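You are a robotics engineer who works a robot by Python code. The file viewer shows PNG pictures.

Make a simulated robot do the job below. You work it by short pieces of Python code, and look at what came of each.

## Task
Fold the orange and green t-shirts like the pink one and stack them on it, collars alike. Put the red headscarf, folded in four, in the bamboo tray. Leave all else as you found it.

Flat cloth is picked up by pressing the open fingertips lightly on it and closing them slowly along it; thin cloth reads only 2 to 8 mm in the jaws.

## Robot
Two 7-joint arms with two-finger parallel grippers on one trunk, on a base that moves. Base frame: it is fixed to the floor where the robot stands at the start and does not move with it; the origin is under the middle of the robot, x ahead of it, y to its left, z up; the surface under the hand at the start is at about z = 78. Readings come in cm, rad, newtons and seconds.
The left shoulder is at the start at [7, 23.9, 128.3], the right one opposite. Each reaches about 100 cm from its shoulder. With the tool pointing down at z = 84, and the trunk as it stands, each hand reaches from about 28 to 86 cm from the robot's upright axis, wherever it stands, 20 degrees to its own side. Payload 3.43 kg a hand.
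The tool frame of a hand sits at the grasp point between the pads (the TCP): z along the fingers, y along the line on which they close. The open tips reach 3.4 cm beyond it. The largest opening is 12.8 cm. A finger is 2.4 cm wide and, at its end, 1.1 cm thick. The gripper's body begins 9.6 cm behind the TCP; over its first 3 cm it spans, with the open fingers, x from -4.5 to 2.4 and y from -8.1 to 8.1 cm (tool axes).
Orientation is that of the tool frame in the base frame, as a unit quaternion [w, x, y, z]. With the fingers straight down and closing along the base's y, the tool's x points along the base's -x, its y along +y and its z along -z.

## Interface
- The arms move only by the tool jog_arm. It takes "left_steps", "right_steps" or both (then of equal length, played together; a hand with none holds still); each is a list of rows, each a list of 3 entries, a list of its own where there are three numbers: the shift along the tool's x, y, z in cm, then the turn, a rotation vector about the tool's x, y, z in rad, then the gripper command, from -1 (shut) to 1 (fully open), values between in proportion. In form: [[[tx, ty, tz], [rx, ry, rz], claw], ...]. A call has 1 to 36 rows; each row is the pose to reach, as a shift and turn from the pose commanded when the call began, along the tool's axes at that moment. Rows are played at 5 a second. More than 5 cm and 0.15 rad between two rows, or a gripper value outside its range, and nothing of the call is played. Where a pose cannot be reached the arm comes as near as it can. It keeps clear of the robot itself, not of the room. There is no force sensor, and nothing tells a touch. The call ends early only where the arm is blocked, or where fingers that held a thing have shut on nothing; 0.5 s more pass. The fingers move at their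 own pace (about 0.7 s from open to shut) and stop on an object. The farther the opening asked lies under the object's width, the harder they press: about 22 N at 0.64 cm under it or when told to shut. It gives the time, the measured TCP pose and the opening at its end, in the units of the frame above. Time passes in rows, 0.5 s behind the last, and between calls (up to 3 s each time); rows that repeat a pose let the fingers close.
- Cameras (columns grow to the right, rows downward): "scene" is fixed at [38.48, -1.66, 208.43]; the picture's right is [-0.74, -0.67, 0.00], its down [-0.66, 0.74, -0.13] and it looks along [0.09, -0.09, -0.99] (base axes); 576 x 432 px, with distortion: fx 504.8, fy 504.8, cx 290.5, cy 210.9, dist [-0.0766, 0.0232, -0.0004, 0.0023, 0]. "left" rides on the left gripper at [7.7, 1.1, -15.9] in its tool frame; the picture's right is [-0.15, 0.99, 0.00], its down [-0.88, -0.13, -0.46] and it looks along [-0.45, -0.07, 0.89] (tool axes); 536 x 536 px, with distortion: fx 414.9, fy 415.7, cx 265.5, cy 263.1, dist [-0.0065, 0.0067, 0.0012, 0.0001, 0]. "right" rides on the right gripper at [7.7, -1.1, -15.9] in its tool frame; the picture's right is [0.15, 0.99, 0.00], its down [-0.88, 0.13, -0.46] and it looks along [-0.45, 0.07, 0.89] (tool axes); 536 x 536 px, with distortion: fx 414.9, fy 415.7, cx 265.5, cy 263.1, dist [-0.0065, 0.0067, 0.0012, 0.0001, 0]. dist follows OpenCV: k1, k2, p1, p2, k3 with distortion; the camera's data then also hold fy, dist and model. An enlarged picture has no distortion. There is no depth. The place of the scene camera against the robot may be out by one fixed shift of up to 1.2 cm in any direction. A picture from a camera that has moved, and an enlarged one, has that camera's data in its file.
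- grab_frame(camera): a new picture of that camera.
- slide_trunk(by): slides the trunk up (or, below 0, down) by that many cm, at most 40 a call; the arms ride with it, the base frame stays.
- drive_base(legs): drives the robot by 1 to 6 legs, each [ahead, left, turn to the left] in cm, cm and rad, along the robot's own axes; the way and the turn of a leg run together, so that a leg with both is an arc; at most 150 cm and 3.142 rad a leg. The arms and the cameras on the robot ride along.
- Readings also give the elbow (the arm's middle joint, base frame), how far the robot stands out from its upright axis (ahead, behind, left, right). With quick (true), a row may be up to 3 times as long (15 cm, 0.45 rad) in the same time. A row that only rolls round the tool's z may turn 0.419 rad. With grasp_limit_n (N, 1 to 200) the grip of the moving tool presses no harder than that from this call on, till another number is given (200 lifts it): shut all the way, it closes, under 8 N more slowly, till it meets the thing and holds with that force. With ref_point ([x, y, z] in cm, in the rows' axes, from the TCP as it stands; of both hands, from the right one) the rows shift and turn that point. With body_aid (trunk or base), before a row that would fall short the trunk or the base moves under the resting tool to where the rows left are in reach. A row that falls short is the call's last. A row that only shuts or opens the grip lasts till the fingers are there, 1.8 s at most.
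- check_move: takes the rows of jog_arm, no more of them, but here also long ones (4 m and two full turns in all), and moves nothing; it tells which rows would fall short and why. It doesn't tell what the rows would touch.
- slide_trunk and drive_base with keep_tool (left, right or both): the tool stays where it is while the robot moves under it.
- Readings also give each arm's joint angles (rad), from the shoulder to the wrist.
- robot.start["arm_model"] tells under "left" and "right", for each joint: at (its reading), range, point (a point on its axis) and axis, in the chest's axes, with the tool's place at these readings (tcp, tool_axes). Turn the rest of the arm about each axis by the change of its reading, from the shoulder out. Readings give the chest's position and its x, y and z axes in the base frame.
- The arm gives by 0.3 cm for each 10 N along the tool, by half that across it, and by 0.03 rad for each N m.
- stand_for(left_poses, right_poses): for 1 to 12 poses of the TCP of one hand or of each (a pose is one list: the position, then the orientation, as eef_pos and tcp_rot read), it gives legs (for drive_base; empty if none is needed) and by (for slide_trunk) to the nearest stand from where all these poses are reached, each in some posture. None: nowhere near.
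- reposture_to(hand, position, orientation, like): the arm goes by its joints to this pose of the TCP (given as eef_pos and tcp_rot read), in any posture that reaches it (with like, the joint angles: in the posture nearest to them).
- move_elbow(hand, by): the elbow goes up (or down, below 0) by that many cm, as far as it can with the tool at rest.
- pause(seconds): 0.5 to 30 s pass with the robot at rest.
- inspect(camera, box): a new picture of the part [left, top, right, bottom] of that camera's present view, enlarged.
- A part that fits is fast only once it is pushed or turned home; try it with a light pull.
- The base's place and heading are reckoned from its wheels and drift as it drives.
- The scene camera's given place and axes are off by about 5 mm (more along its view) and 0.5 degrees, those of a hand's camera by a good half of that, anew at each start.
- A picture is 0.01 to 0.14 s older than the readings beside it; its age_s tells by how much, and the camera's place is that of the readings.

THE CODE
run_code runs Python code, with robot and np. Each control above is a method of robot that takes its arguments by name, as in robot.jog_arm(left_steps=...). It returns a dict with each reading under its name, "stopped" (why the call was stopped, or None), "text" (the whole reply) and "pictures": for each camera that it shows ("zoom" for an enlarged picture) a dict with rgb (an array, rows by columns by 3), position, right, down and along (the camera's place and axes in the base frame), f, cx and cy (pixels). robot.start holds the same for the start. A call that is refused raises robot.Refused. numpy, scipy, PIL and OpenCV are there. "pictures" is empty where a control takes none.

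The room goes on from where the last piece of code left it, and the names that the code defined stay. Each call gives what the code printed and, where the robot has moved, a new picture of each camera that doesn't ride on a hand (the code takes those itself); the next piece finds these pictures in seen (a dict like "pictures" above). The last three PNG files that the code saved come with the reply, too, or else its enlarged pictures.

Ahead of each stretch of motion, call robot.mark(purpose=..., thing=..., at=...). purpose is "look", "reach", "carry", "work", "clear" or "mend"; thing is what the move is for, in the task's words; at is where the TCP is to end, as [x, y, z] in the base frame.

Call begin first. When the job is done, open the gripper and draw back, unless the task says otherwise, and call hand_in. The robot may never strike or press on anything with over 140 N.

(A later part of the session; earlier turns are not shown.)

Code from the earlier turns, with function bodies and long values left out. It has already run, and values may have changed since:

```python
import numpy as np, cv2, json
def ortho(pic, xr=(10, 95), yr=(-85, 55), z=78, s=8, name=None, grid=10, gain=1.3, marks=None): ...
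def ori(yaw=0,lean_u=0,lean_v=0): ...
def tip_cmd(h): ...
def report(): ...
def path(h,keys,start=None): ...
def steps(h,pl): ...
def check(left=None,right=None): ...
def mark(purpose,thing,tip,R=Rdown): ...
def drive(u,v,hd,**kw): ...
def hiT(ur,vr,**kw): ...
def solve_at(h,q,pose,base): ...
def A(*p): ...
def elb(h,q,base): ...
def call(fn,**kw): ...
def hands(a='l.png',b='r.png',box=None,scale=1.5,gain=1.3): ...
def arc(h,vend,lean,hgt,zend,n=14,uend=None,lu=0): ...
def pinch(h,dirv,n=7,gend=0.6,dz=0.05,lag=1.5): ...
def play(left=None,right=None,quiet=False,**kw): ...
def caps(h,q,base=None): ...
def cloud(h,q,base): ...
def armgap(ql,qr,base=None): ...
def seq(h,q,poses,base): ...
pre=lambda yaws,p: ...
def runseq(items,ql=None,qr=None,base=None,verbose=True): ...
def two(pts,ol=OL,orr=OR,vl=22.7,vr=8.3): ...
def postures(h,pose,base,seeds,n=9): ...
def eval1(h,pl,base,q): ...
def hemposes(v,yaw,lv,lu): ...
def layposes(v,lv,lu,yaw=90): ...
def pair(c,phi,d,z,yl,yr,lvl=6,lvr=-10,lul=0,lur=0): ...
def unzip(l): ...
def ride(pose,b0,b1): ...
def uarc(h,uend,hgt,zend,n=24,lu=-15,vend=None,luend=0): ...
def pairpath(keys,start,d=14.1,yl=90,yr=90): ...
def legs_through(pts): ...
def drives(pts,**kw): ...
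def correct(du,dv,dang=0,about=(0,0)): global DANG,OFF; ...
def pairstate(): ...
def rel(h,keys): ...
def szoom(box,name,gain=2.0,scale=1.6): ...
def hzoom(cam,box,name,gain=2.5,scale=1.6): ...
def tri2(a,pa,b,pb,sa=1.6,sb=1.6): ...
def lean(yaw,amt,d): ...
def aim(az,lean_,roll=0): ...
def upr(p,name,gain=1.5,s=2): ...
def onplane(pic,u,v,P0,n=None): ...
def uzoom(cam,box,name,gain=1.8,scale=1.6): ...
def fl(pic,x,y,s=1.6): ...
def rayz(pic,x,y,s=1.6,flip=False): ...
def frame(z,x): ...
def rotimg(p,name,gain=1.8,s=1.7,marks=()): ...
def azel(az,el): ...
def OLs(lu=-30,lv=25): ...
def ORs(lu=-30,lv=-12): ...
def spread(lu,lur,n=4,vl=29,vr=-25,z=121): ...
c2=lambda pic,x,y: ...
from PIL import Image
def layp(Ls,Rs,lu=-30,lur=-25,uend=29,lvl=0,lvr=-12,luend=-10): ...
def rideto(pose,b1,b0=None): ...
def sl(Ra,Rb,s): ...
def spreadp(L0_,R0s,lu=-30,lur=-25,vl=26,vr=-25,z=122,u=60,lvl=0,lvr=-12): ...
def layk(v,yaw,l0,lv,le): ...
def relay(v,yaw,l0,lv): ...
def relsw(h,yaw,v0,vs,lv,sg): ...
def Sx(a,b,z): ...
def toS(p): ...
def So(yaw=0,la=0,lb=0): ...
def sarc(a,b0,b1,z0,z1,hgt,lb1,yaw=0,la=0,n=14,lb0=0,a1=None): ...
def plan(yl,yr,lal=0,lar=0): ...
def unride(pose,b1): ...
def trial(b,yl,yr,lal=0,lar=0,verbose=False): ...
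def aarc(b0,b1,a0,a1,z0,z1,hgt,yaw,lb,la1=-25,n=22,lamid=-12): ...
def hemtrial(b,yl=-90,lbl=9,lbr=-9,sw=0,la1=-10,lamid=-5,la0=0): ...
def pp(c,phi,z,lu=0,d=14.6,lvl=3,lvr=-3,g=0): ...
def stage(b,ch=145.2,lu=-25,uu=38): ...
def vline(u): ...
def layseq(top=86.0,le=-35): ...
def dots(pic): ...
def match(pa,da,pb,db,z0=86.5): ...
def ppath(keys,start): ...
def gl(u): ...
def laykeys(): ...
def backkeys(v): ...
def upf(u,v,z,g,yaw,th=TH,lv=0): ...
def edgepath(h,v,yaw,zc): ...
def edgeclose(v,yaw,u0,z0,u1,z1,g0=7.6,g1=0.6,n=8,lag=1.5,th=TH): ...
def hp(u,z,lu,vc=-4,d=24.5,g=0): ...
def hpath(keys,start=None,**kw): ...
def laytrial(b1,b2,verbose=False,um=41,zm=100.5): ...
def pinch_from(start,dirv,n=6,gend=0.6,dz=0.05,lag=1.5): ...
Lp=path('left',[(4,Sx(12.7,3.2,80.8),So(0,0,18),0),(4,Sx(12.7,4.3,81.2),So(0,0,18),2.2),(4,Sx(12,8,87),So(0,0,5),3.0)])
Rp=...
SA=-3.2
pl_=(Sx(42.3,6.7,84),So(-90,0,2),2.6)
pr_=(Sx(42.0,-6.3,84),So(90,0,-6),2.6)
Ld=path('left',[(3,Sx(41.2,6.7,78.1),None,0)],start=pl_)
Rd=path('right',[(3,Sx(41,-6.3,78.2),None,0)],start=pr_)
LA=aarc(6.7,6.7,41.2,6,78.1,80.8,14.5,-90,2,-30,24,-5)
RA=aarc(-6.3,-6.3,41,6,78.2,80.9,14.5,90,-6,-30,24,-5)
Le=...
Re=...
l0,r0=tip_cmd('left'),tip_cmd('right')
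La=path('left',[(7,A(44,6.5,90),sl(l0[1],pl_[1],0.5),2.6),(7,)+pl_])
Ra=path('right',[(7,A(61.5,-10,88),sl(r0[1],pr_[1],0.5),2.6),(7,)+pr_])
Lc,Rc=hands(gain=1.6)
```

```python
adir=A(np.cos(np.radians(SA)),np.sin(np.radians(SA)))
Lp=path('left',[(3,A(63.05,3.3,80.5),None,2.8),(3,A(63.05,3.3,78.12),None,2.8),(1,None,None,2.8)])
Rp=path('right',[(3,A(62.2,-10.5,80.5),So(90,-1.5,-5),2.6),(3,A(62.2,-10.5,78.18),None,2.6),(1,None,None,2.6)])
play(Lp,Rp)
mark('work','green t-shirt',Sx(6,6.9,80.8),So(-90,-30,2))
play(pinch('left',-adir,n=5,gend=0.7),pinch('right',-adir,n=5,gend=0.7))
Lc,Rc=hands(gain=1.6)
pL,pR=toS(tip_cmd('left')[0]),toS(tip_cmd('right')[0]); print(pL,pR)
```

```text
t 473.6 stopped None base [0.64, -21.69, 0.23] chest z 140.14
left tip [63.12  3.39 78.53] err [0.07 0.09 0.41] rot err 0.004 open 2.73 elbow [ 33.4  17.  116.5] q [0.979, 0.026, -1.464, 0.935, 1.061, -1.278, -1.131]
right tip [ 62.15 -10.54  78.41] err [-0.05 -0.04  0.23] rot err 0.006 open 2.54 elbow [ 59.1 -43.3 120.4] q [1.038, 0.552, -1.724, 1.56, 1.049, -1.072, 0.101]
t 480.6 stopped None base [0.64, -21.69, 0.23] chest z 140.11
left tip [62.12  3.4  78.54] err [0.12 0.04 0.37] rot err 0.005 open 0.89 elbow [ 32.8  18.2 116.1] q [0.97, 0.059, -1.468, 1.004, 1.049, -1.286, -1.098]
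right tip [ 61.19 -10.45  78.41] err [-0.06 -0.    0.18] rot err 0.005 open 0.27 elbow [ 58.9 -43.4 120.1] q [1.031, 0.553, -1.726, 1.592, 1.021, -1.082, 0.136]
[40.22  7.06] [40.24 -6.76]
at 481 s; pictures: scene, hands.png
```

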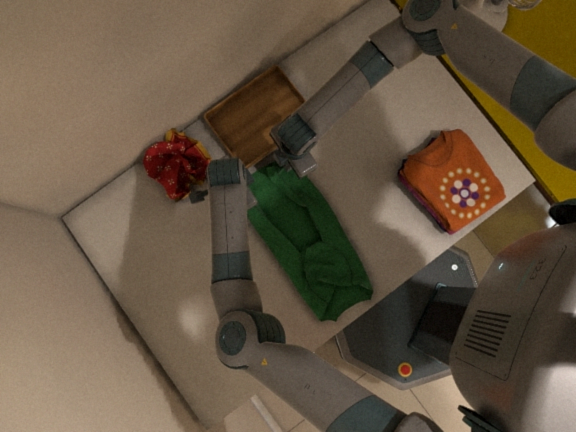

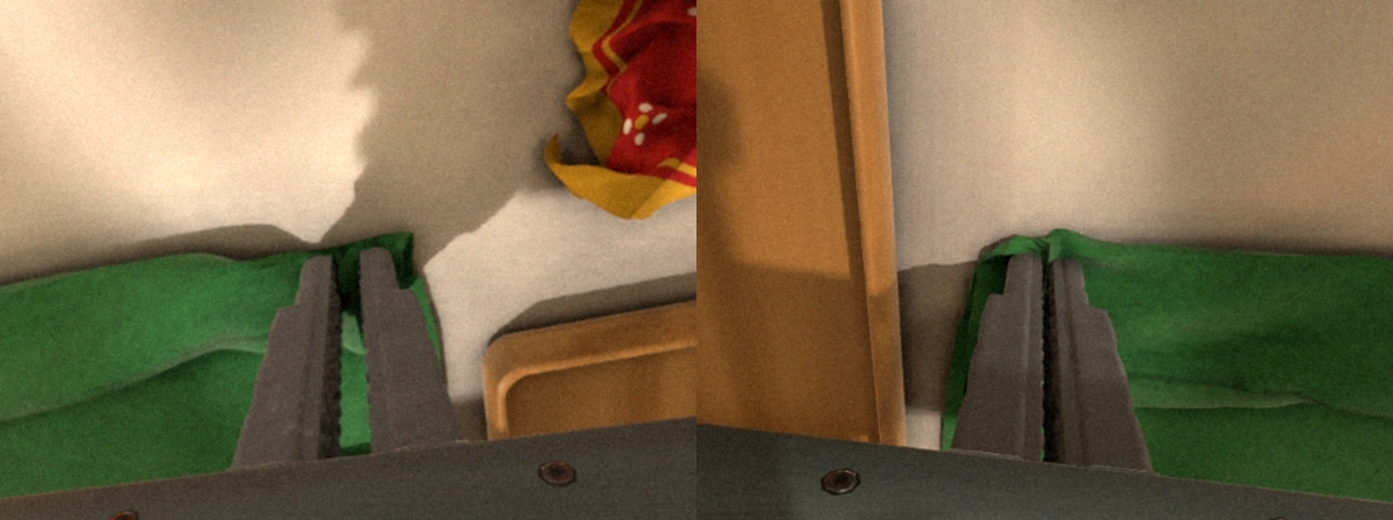

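```python
import inspect as _i
report()
```

```text
t 480.6 stopped None base [0.64, -21.69, 0.23] chest z 140.11
left tip [62.12  3.4  78.54] err [0.12 0.04 0.37] rot err 0.005 open 0.89 elbow [ 32.8  18.2 116.1] q [0.97, 0.059, -1.468, 1.004, 1.049, -1.286, -1.098]
right tip [ 61.19 -10.45  78.41] err [-0.06 -0.    0.18] rot err 0.005 open 0.27 elbow [ 58.9 -43.4 120.1] q [1.031, 0.553, -1.726, 1.592, 1.021, -1.082, 0.136]
at 481 s; pictures: none, as the robot has not moved
```

```python
LA=aarc(7.06,6.9,40.2,6,78.15,80.8,14.5,-90,2,-30,24,-5); RA=aarc(-6.76,-6.3,40.2,6,78.2,80.9,14.5,90,-6,-30,24,-5)
print(steps('left',LA),steps('right',RA))
print(runseq([('move',LA[:12],RA[:12]),('base',(-22,-20,13,140.1)),('move',LA[12:],RA[12:])])[0])
hands(); hiT((15,90),(-55,30),s=11,name='cur.png')
```

```text
(2.51, 0.034) (2.51, 0.034)
move {'ev': 34.8, 'err': 0.034, 'gap': 4.6, 'q4': 1.02} L [ 18.8  34.8 117.7] [ 0.93  0.57 -1.47  2.2   0.7  -1.47 -0.5 ] R [ 59.9 -32.7 124.4] [ 1.2   0.32 -1.92  2.26  0.74 -1.69  0.97]
base {'ev': 33.7, 'err': 0.0, 'gap': 5.4, 'q4': 1.51} L [ 10.3  27.8 121.8] [ 1.08  0.44 -1.36  1.51  0.91 -1.26 -0.78] R [ 31.7 -42.7 131.3] [ 1.38  0.32 -1.87  1.6   0.98 -1.16  0.2 ]
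move {'ev': 34.1, 'err': 0.003, 'gap': 5.4, 'q4': 1.62} L [ -4.1  33.6 113. ] [ 0.69  0.67 -1.46  1.89  0.31 -1.08 -0.43] R [ 26.7 -37.4 118.9] [ 1.08  0.16 -2.07  1.78  0.43 -1.42  0.73]
{'ev': 34.8, 'err': 0.034, 'gap': 4.6, 'q4': 1.02}
at 481 s; pictures: hands.png, cur.png
```

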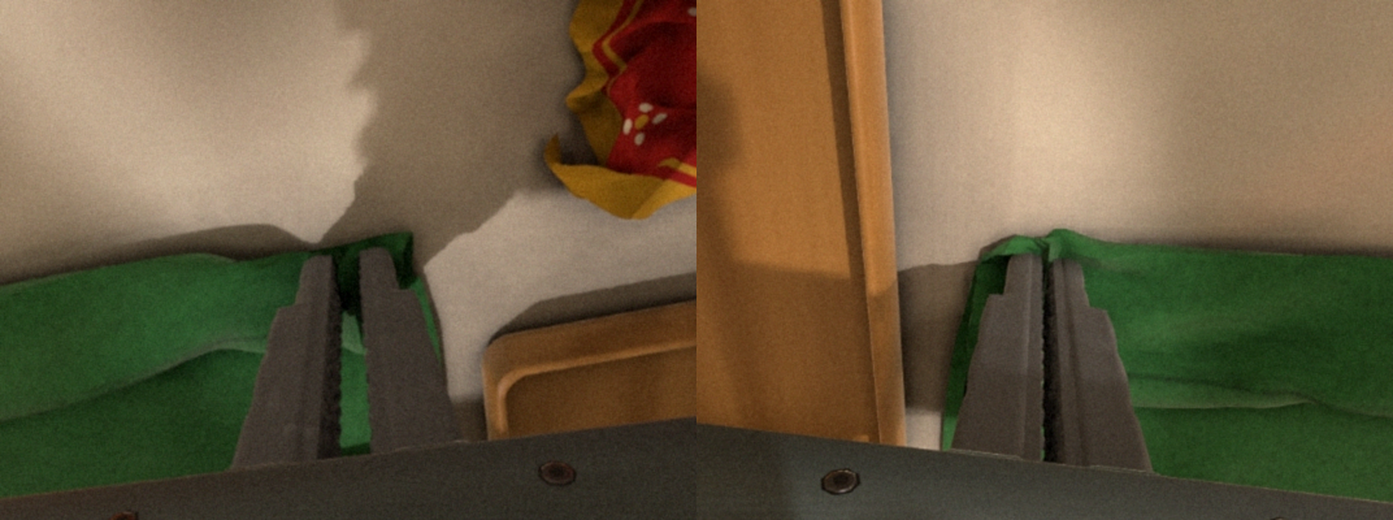

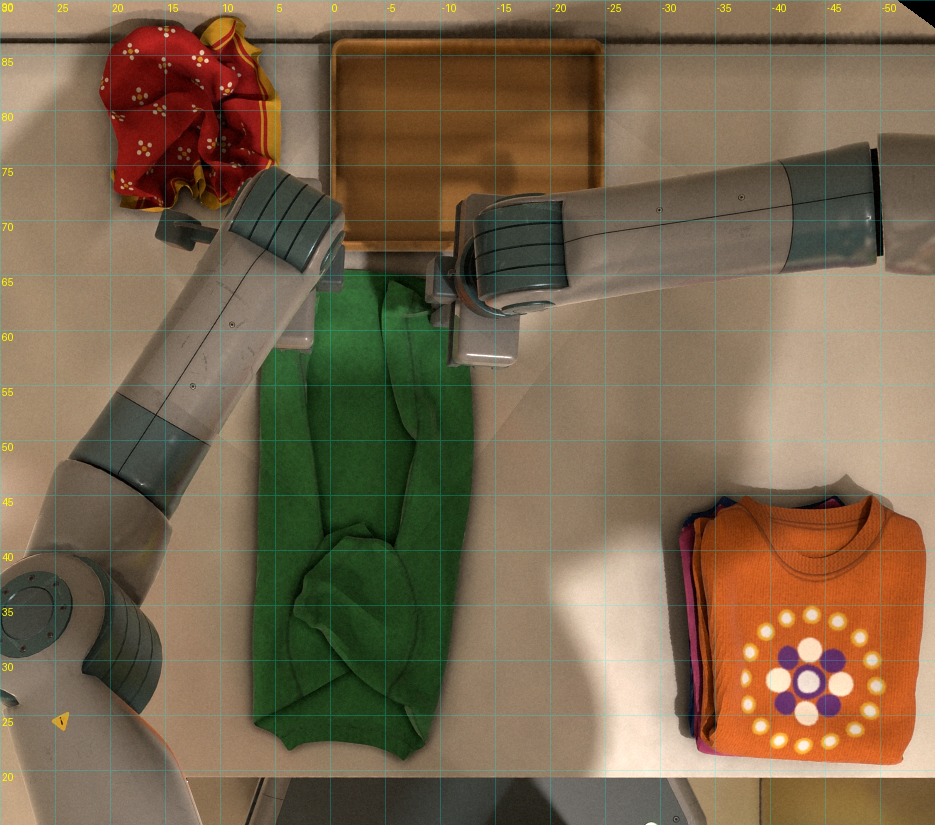

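```python
mark('work','green t-shirt',LA[-1][0],LA[-1][1])
play(LA[:12],RA[:12]); hands(gain=1.6); hiT((15,90),(-55,30),s=11,name='cur.png')
```

```text
t 483.6 stopped None base [0.64, -21.68, 0.23] chest z 140.15
left tip [44.85  4.19 93.95] err [-0.05  0.04 -0.03] rot err 0.006 open 0.41 elbow [ 19.2  34.9 117.8] q [0.934, 0.564, -1.491, 2.218, 0.682, -1.487, -0.475]
right tip [44.14 -8.91 94.13] err [-0.03  0.12  0.08] rot err 0.006 open 0.24 elbow [ 58.7 -34.9 120. ] q [1.077, 0.358, -1.794, 2.318, 0.665, -1.827, 0.897]
at 484 s; pictures: scene, hands.png, cur.png
```

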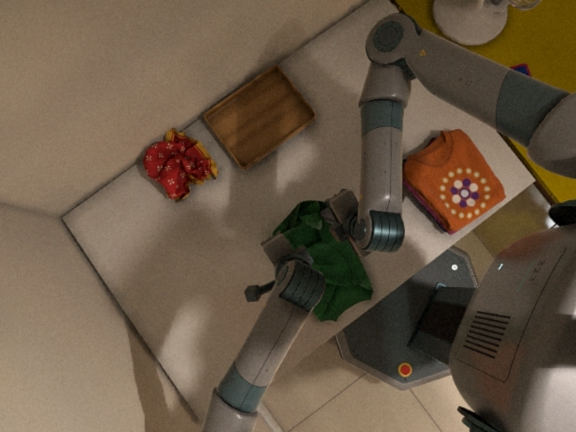

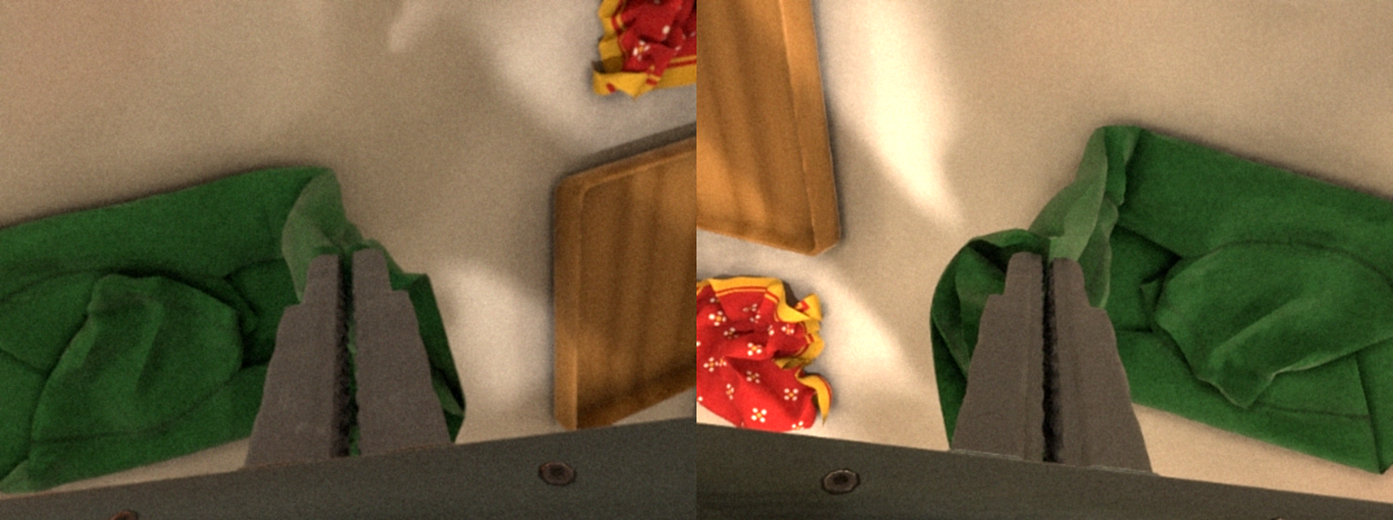

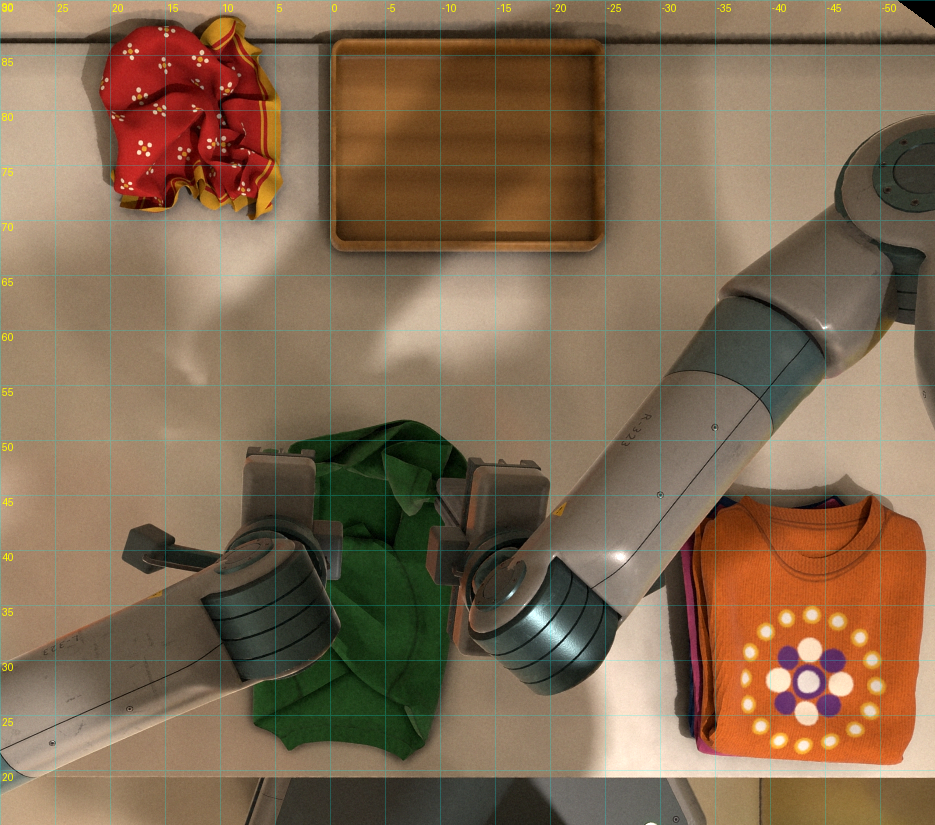

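```python
szoom((255,175,385,305),'z1.png',gain=2.6)
hzoom('left',(160,100,400,340),'z2.png',gain=2.2); hzoom('right',(140,70,380,310),'z3.png',gain=2.2)
```

```text
at 484 s; pictures: z1.png, z2.png, z3.png
```

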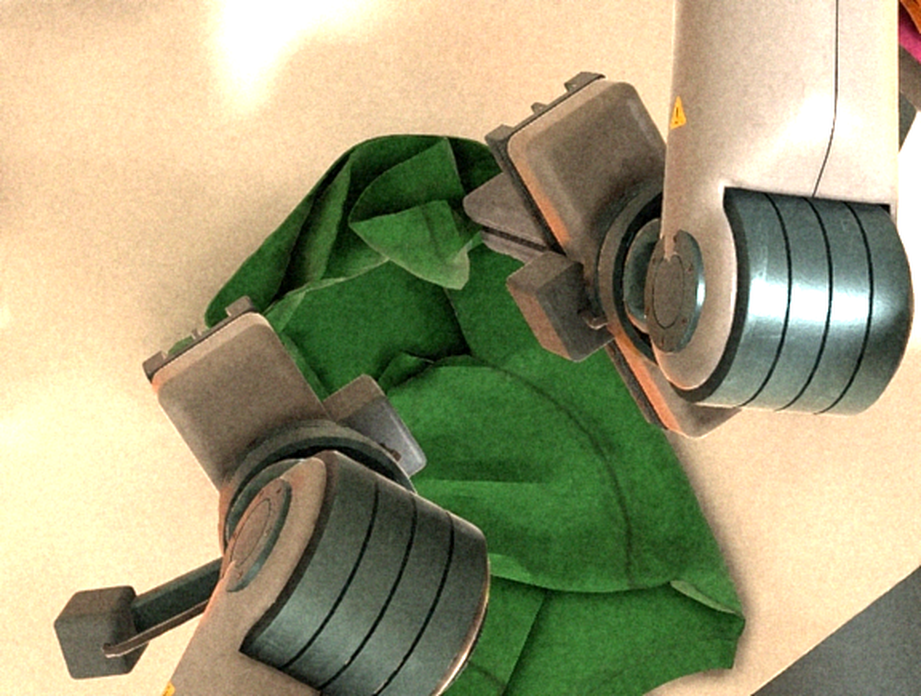

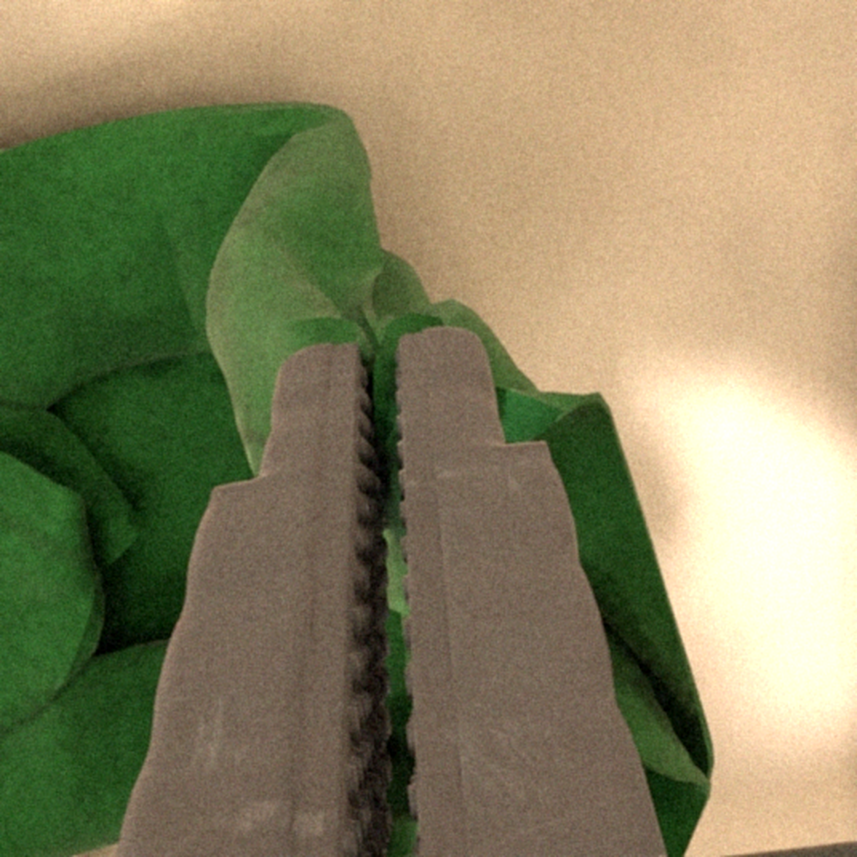

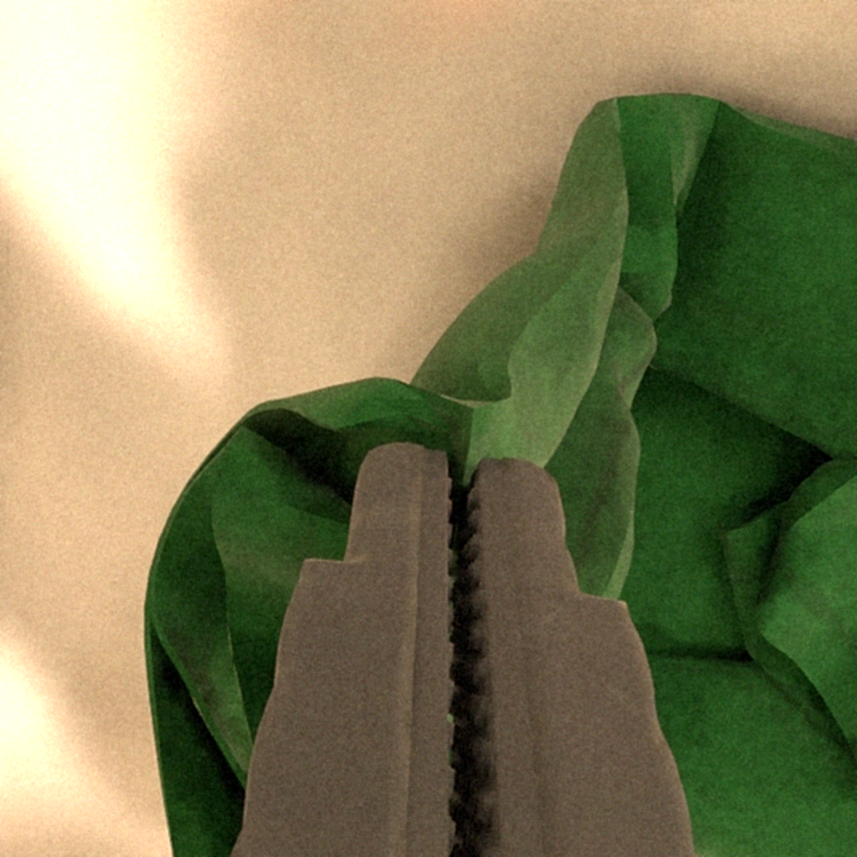

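```python
drive(-22,-20,13,keep_tool='both')
print(steps('left',LA[12:]),steps('right',RA[12:]))
print(runseq([('move',LA[12:],RA[12:])])[0])
hands(gain=1.6); hiT((15,60),(-25,20),s=18,name='cur.png',gain=1.8)
```

```text
t 490.1 stopped None base [-25.68, -14.75, 0.021] chest z 140.17
left tip [44.45  4.69 93.87] err [0. 0. 0.] rot err 0.0 open 0.41 elbow [  9.7  28.4 122. ] q [1.082, 0.449, -1.37, 1.548, 0.902, -1.267, -0.761]
right tip [43.83 -8.5  94.03] err [0. 0. 0.] rot err 0.0 open 0.24 elbow [ 31.1 -43.7 127.5] q [1.271, 0.347, -1.705, 1.639, 0.892, -1.29, 0.159]
baseT [-22.7 -20.   13.6]
(2.44, 0.026) (2.43, 0.026)
move {'ev': 33.8, 'err': 0.003, 'gap': 5.4, 'q4': 1.58} L [ -4.5  33.3 113.2] [ 0.71  0.65 -1.47  1.87  0.33 -1.07 -0.44] R [ 24.5 -39.8 115.9] [ 0.98  0.22 -1.93  1.78  0.37 -1.46  0.59]
{'ev': 33.8, 'err': 0.003, 'gap': 5.4, 'q4': 1.58}
at 490 s; pictures: scene, hands.png, cur.png
```

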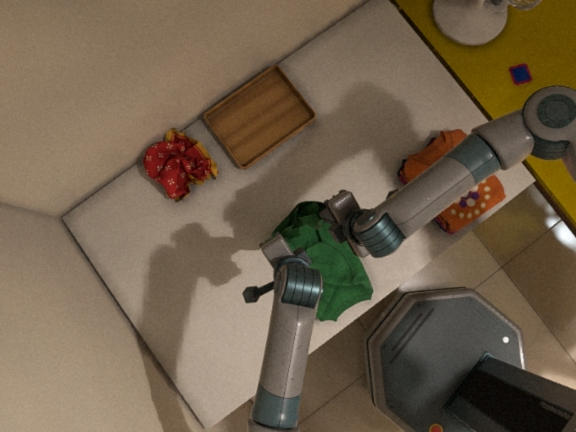

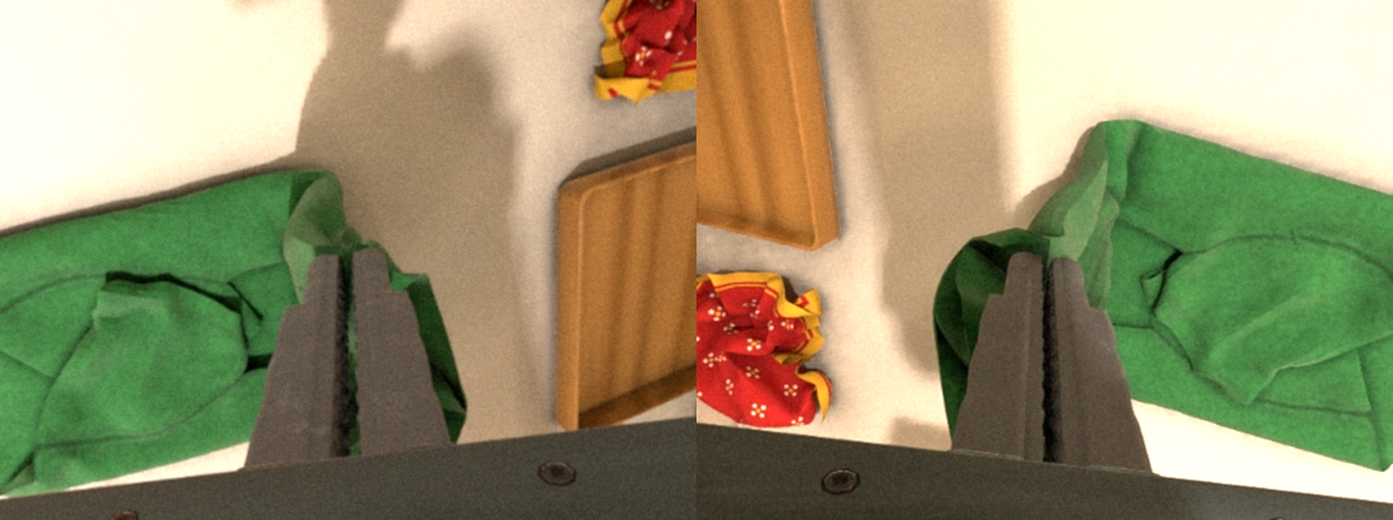

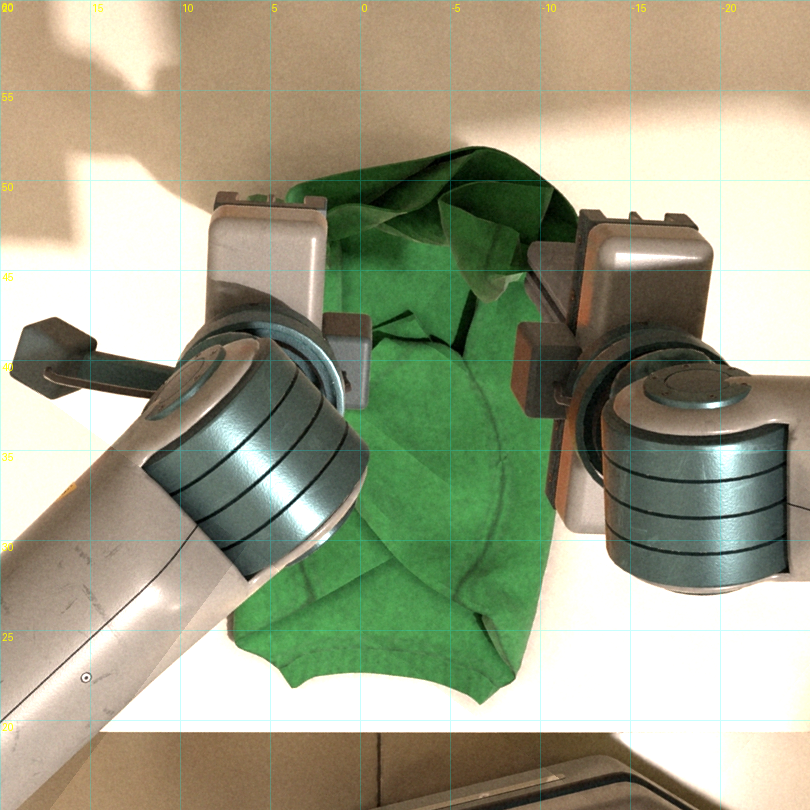

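```python
correct(0.3,0.1)
play(LA[12:],RA[12:]); hands(gain=1.3); hiT((15,60),(-25,20),s=18,name='cur.png',gain=1.5)
```

```text
t 493.0 stopped None base [-25.67, -14.75, 0.023] chest z 140.11
left tip [27.72  5.2  80.81] err [-0.11  0.09  0.01] rot err 0.005 open 0.41 elbow [ -4.4  33.8 112.9] q [0.688, 0.672, -1.463, 1.913, 0.302, -1.1, -0.433]
right tip [27.05 -7.99 80.91] err [-0.04  0.08  0.01] rot err 0.005 open 0.24 elbow [ 25.4 -39.7 115.4] q [0.976, 0.218, -1.937, 1.812, 0.349, -1.499, 0.618]
at 493 s; pictures: scene, hands.png, cur.png
```

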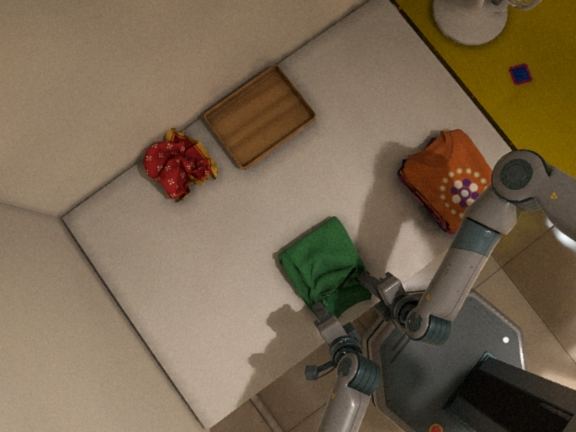

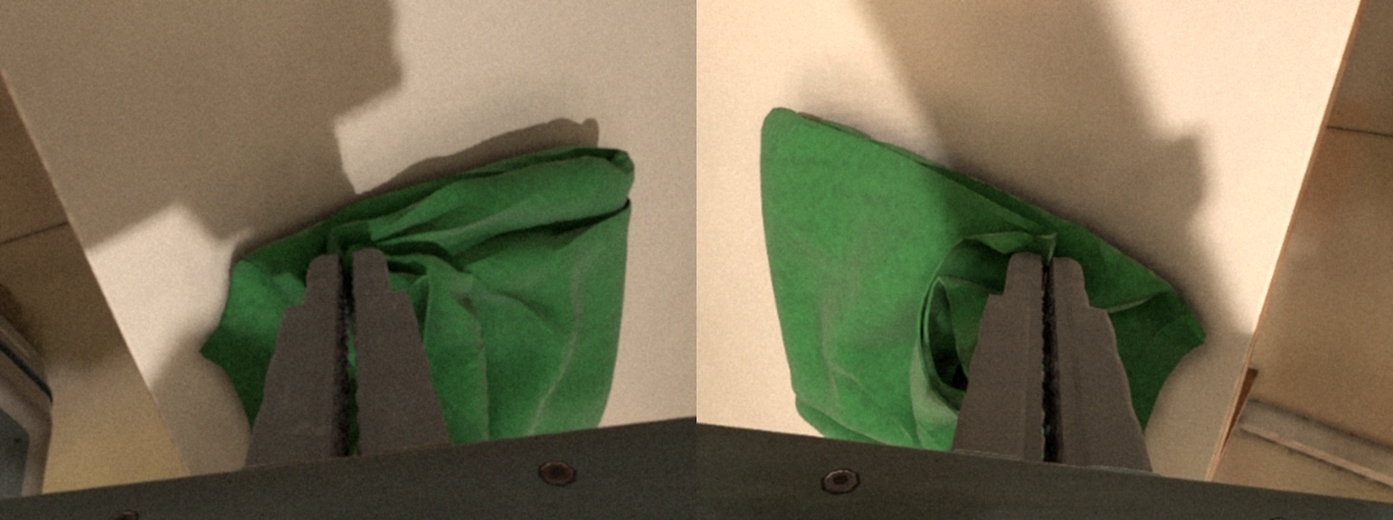

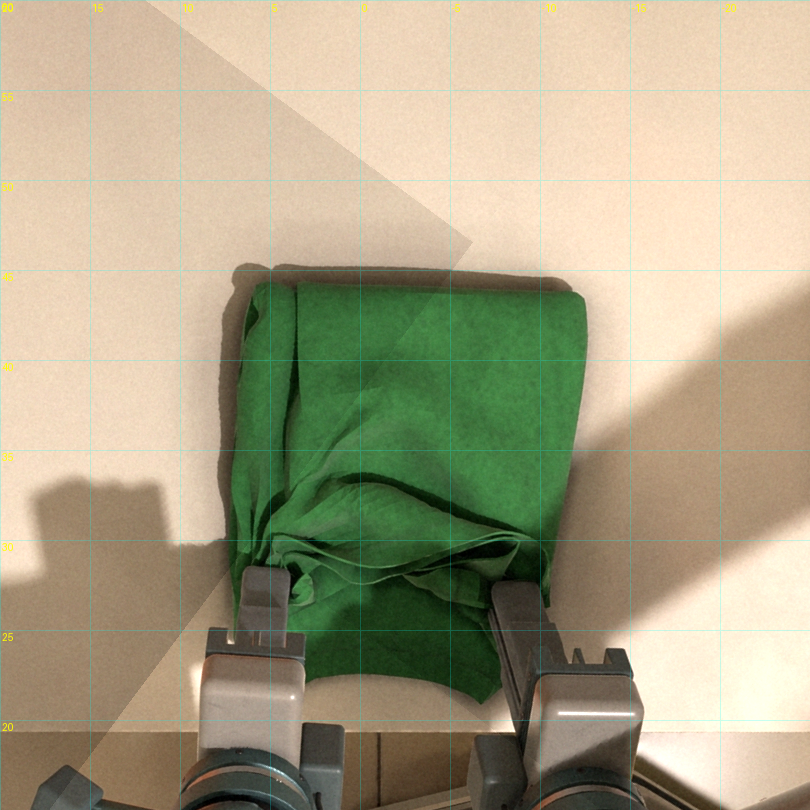

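```python
szoom((265,205,385,325),'z1.png',gain=2.6)
hzoom('left',(200,70,520,390),'z2.png',gain=1.8); hzoom('right',(20,60,340,380),'z3.png',gain=1.8)
```

```text
at 493 s; pictures: z1.png, z2.png, z3.png
```

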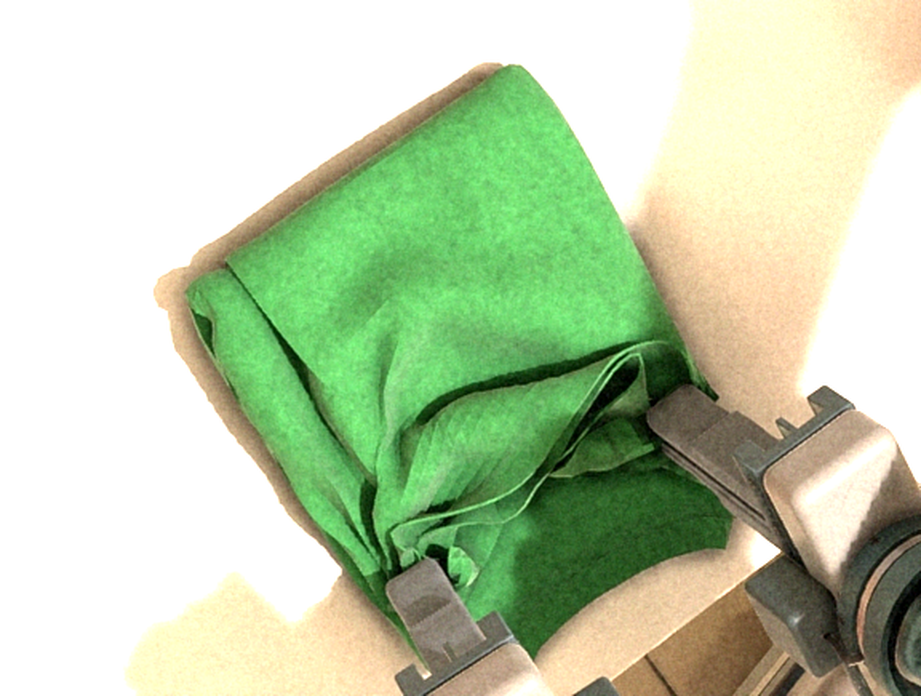

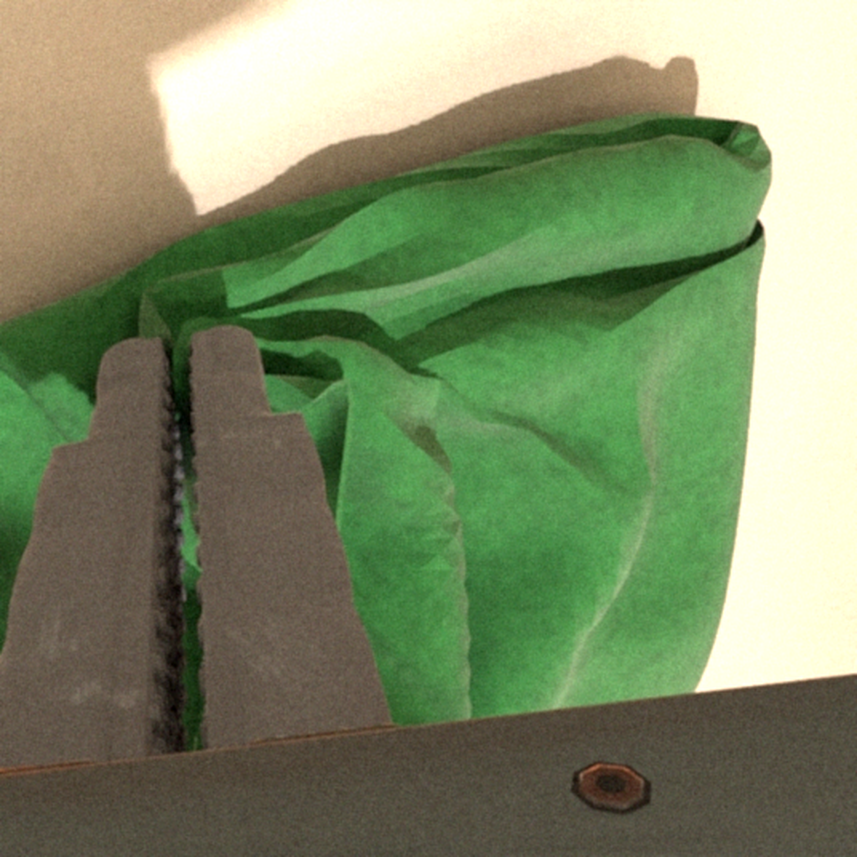

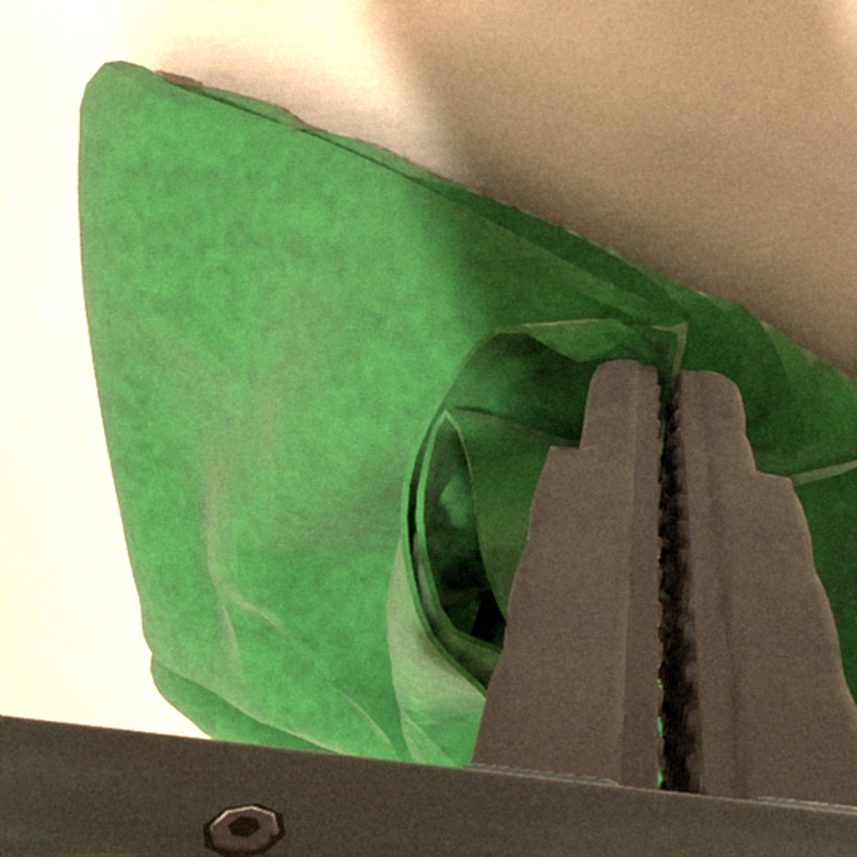

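```python
Lp=path('left',[(4,Sx(4.8,7.1,80.6),So(-90,-35,2),0),(4,Sx(3.7,7.1,80.7),So(-90,-36,2),2.2),(2,Sx(3.2,7.1,81.3),So(-90,-36,2),2.2),(6,Sx(-0.5,7.0,87.5),So(-90,-40,1),2.6)])
Rp=path('right',[(4,Sx(4.6,-6.5,80.7),So(90,-35,-6),0),(4,Sx(3.5,-6.5,80.8),So(90,-36,-6),2.2),(2,Sx(3.0,-6.5,81.4),So(90,-36,-6),2.2),(6,Sx(-0.7,-6.5,87.5),So(90,-40,-3),2.6)])
print(steps('left',Lp),steps('right',Rp)); m=runseq([('move',Lp,Rp)])[0]; print(m)
if m['ev']<37.5 and m['err']<0.1:
    play(Lp[:4],Rp[:4],quiet=True) if False else None
    mark('clear','green t-shirt',Lp[-1][0],Lp[-1][1])
    play(Lp,Rp); hands(gain=1.3); hiT((15,60),(-25,20),s=18,name='cur.png',gain=1.5)
```

```text
(1.72, 0.022) (1.69, 0.022)
move {'ev': 36.8, 'err': 0.001, 'gap': 4.6, 'q4': 1.79} L [-11.2  36.8 113.2] [ 0.57  0.8  -1.44  2.21  0.01 -1.2  -0.32] R [ 26.5 -25.9 124.9] [ 1.25 -0.09 -2.31  1.98  0.58 -1.71  1.13]
{'ev': 36.8, 'err': 0.001, 'gap': 4.6, 'q4': 1.79}
t 497.3 stopped None base [-25.67, -14.75, 0.023] chest z 140.15
left tip [21.26  5.59 87.53] err [-0.08  0.02  0.03] rot err 0.006 open 2.51 elbow [-10.9  36.8 113.3] q [0.555, 0.808, -1.445, 2.234, -0.009, -1.218, -0.316]
right tip [20.31 -7.82 87.5 ] err [-0.08  0.08 -0.  ] rot err 0.008 open 2.48 elbow [ 23.2 -34.6 113.5] q [0.93, 0.093, -1.965, 1.99, 0.262, -1.934, 0.714]
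at 497 s; pictures: scene, hands.png, cur.png
```

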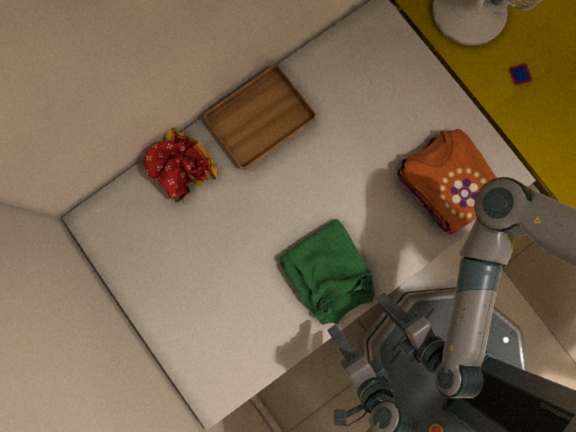

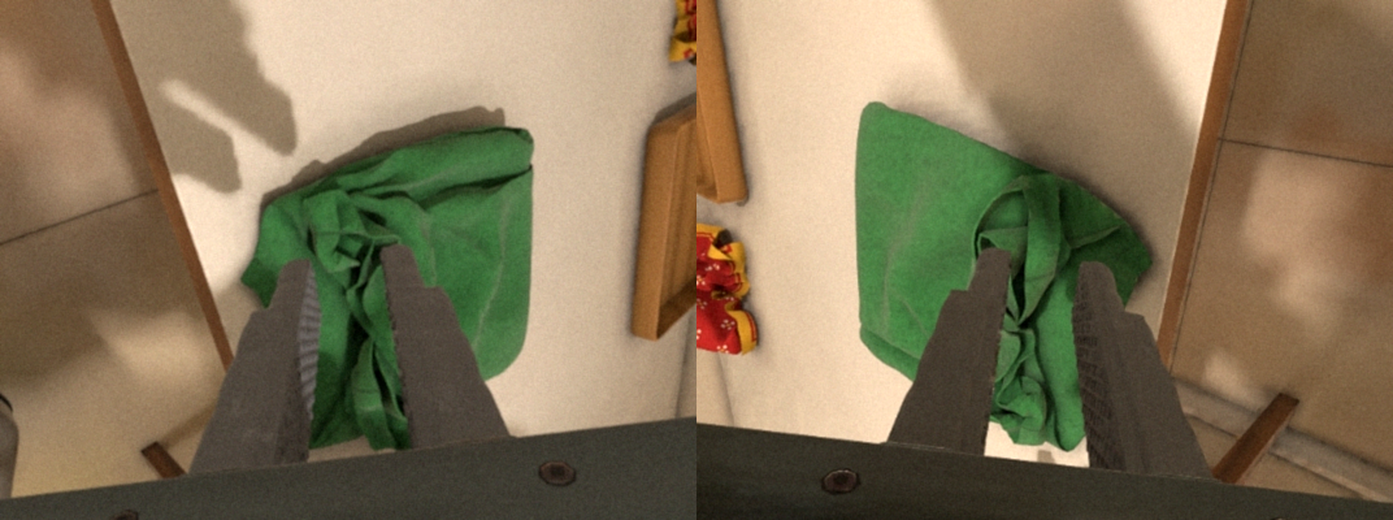

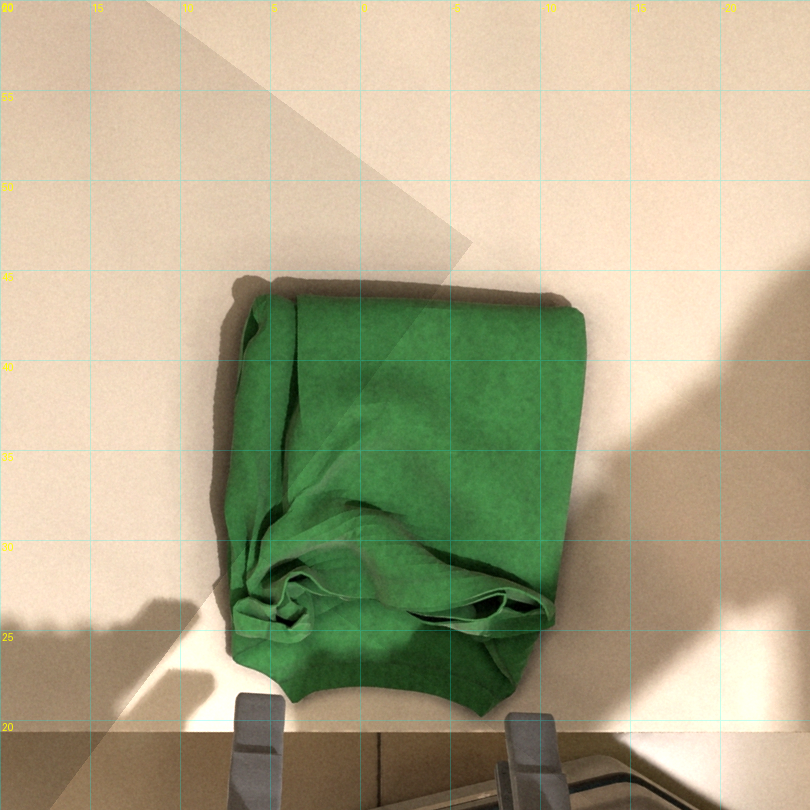

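```python
Lc,Rc=hands(gain=1.3)
a=ortho(Lc,(10,50),(-20,15),z=78.05,s=18,name='ol.png',grid=5,gain=1.4); b=ortho(Rc,(10,50),(-20,15),z=78.05,s=18,name='or.png',grid=5,gain=1.4)
Image.fromarray(np.hstack([np.array(Image.open('ol.png')),np.array(Image.open('or.png'))])).save('o2.png')
Image.fromarray(np.hstack([np.clip(Lc['rgb']*1.8,0,255).astype(np.uint8),np.clip(Rc['rgb']*1.8,0,255).astype(np.uint8)])).save('full.png')
Image.open('o2.png').save('o3.png')
print(Lc['position'],Rc['position'])
```

```text
[ 10.38  14.3  103.06] [  8.49 -15.85 102.74]
at 497 s; pictures: o2.png, full.png, o3.png
```

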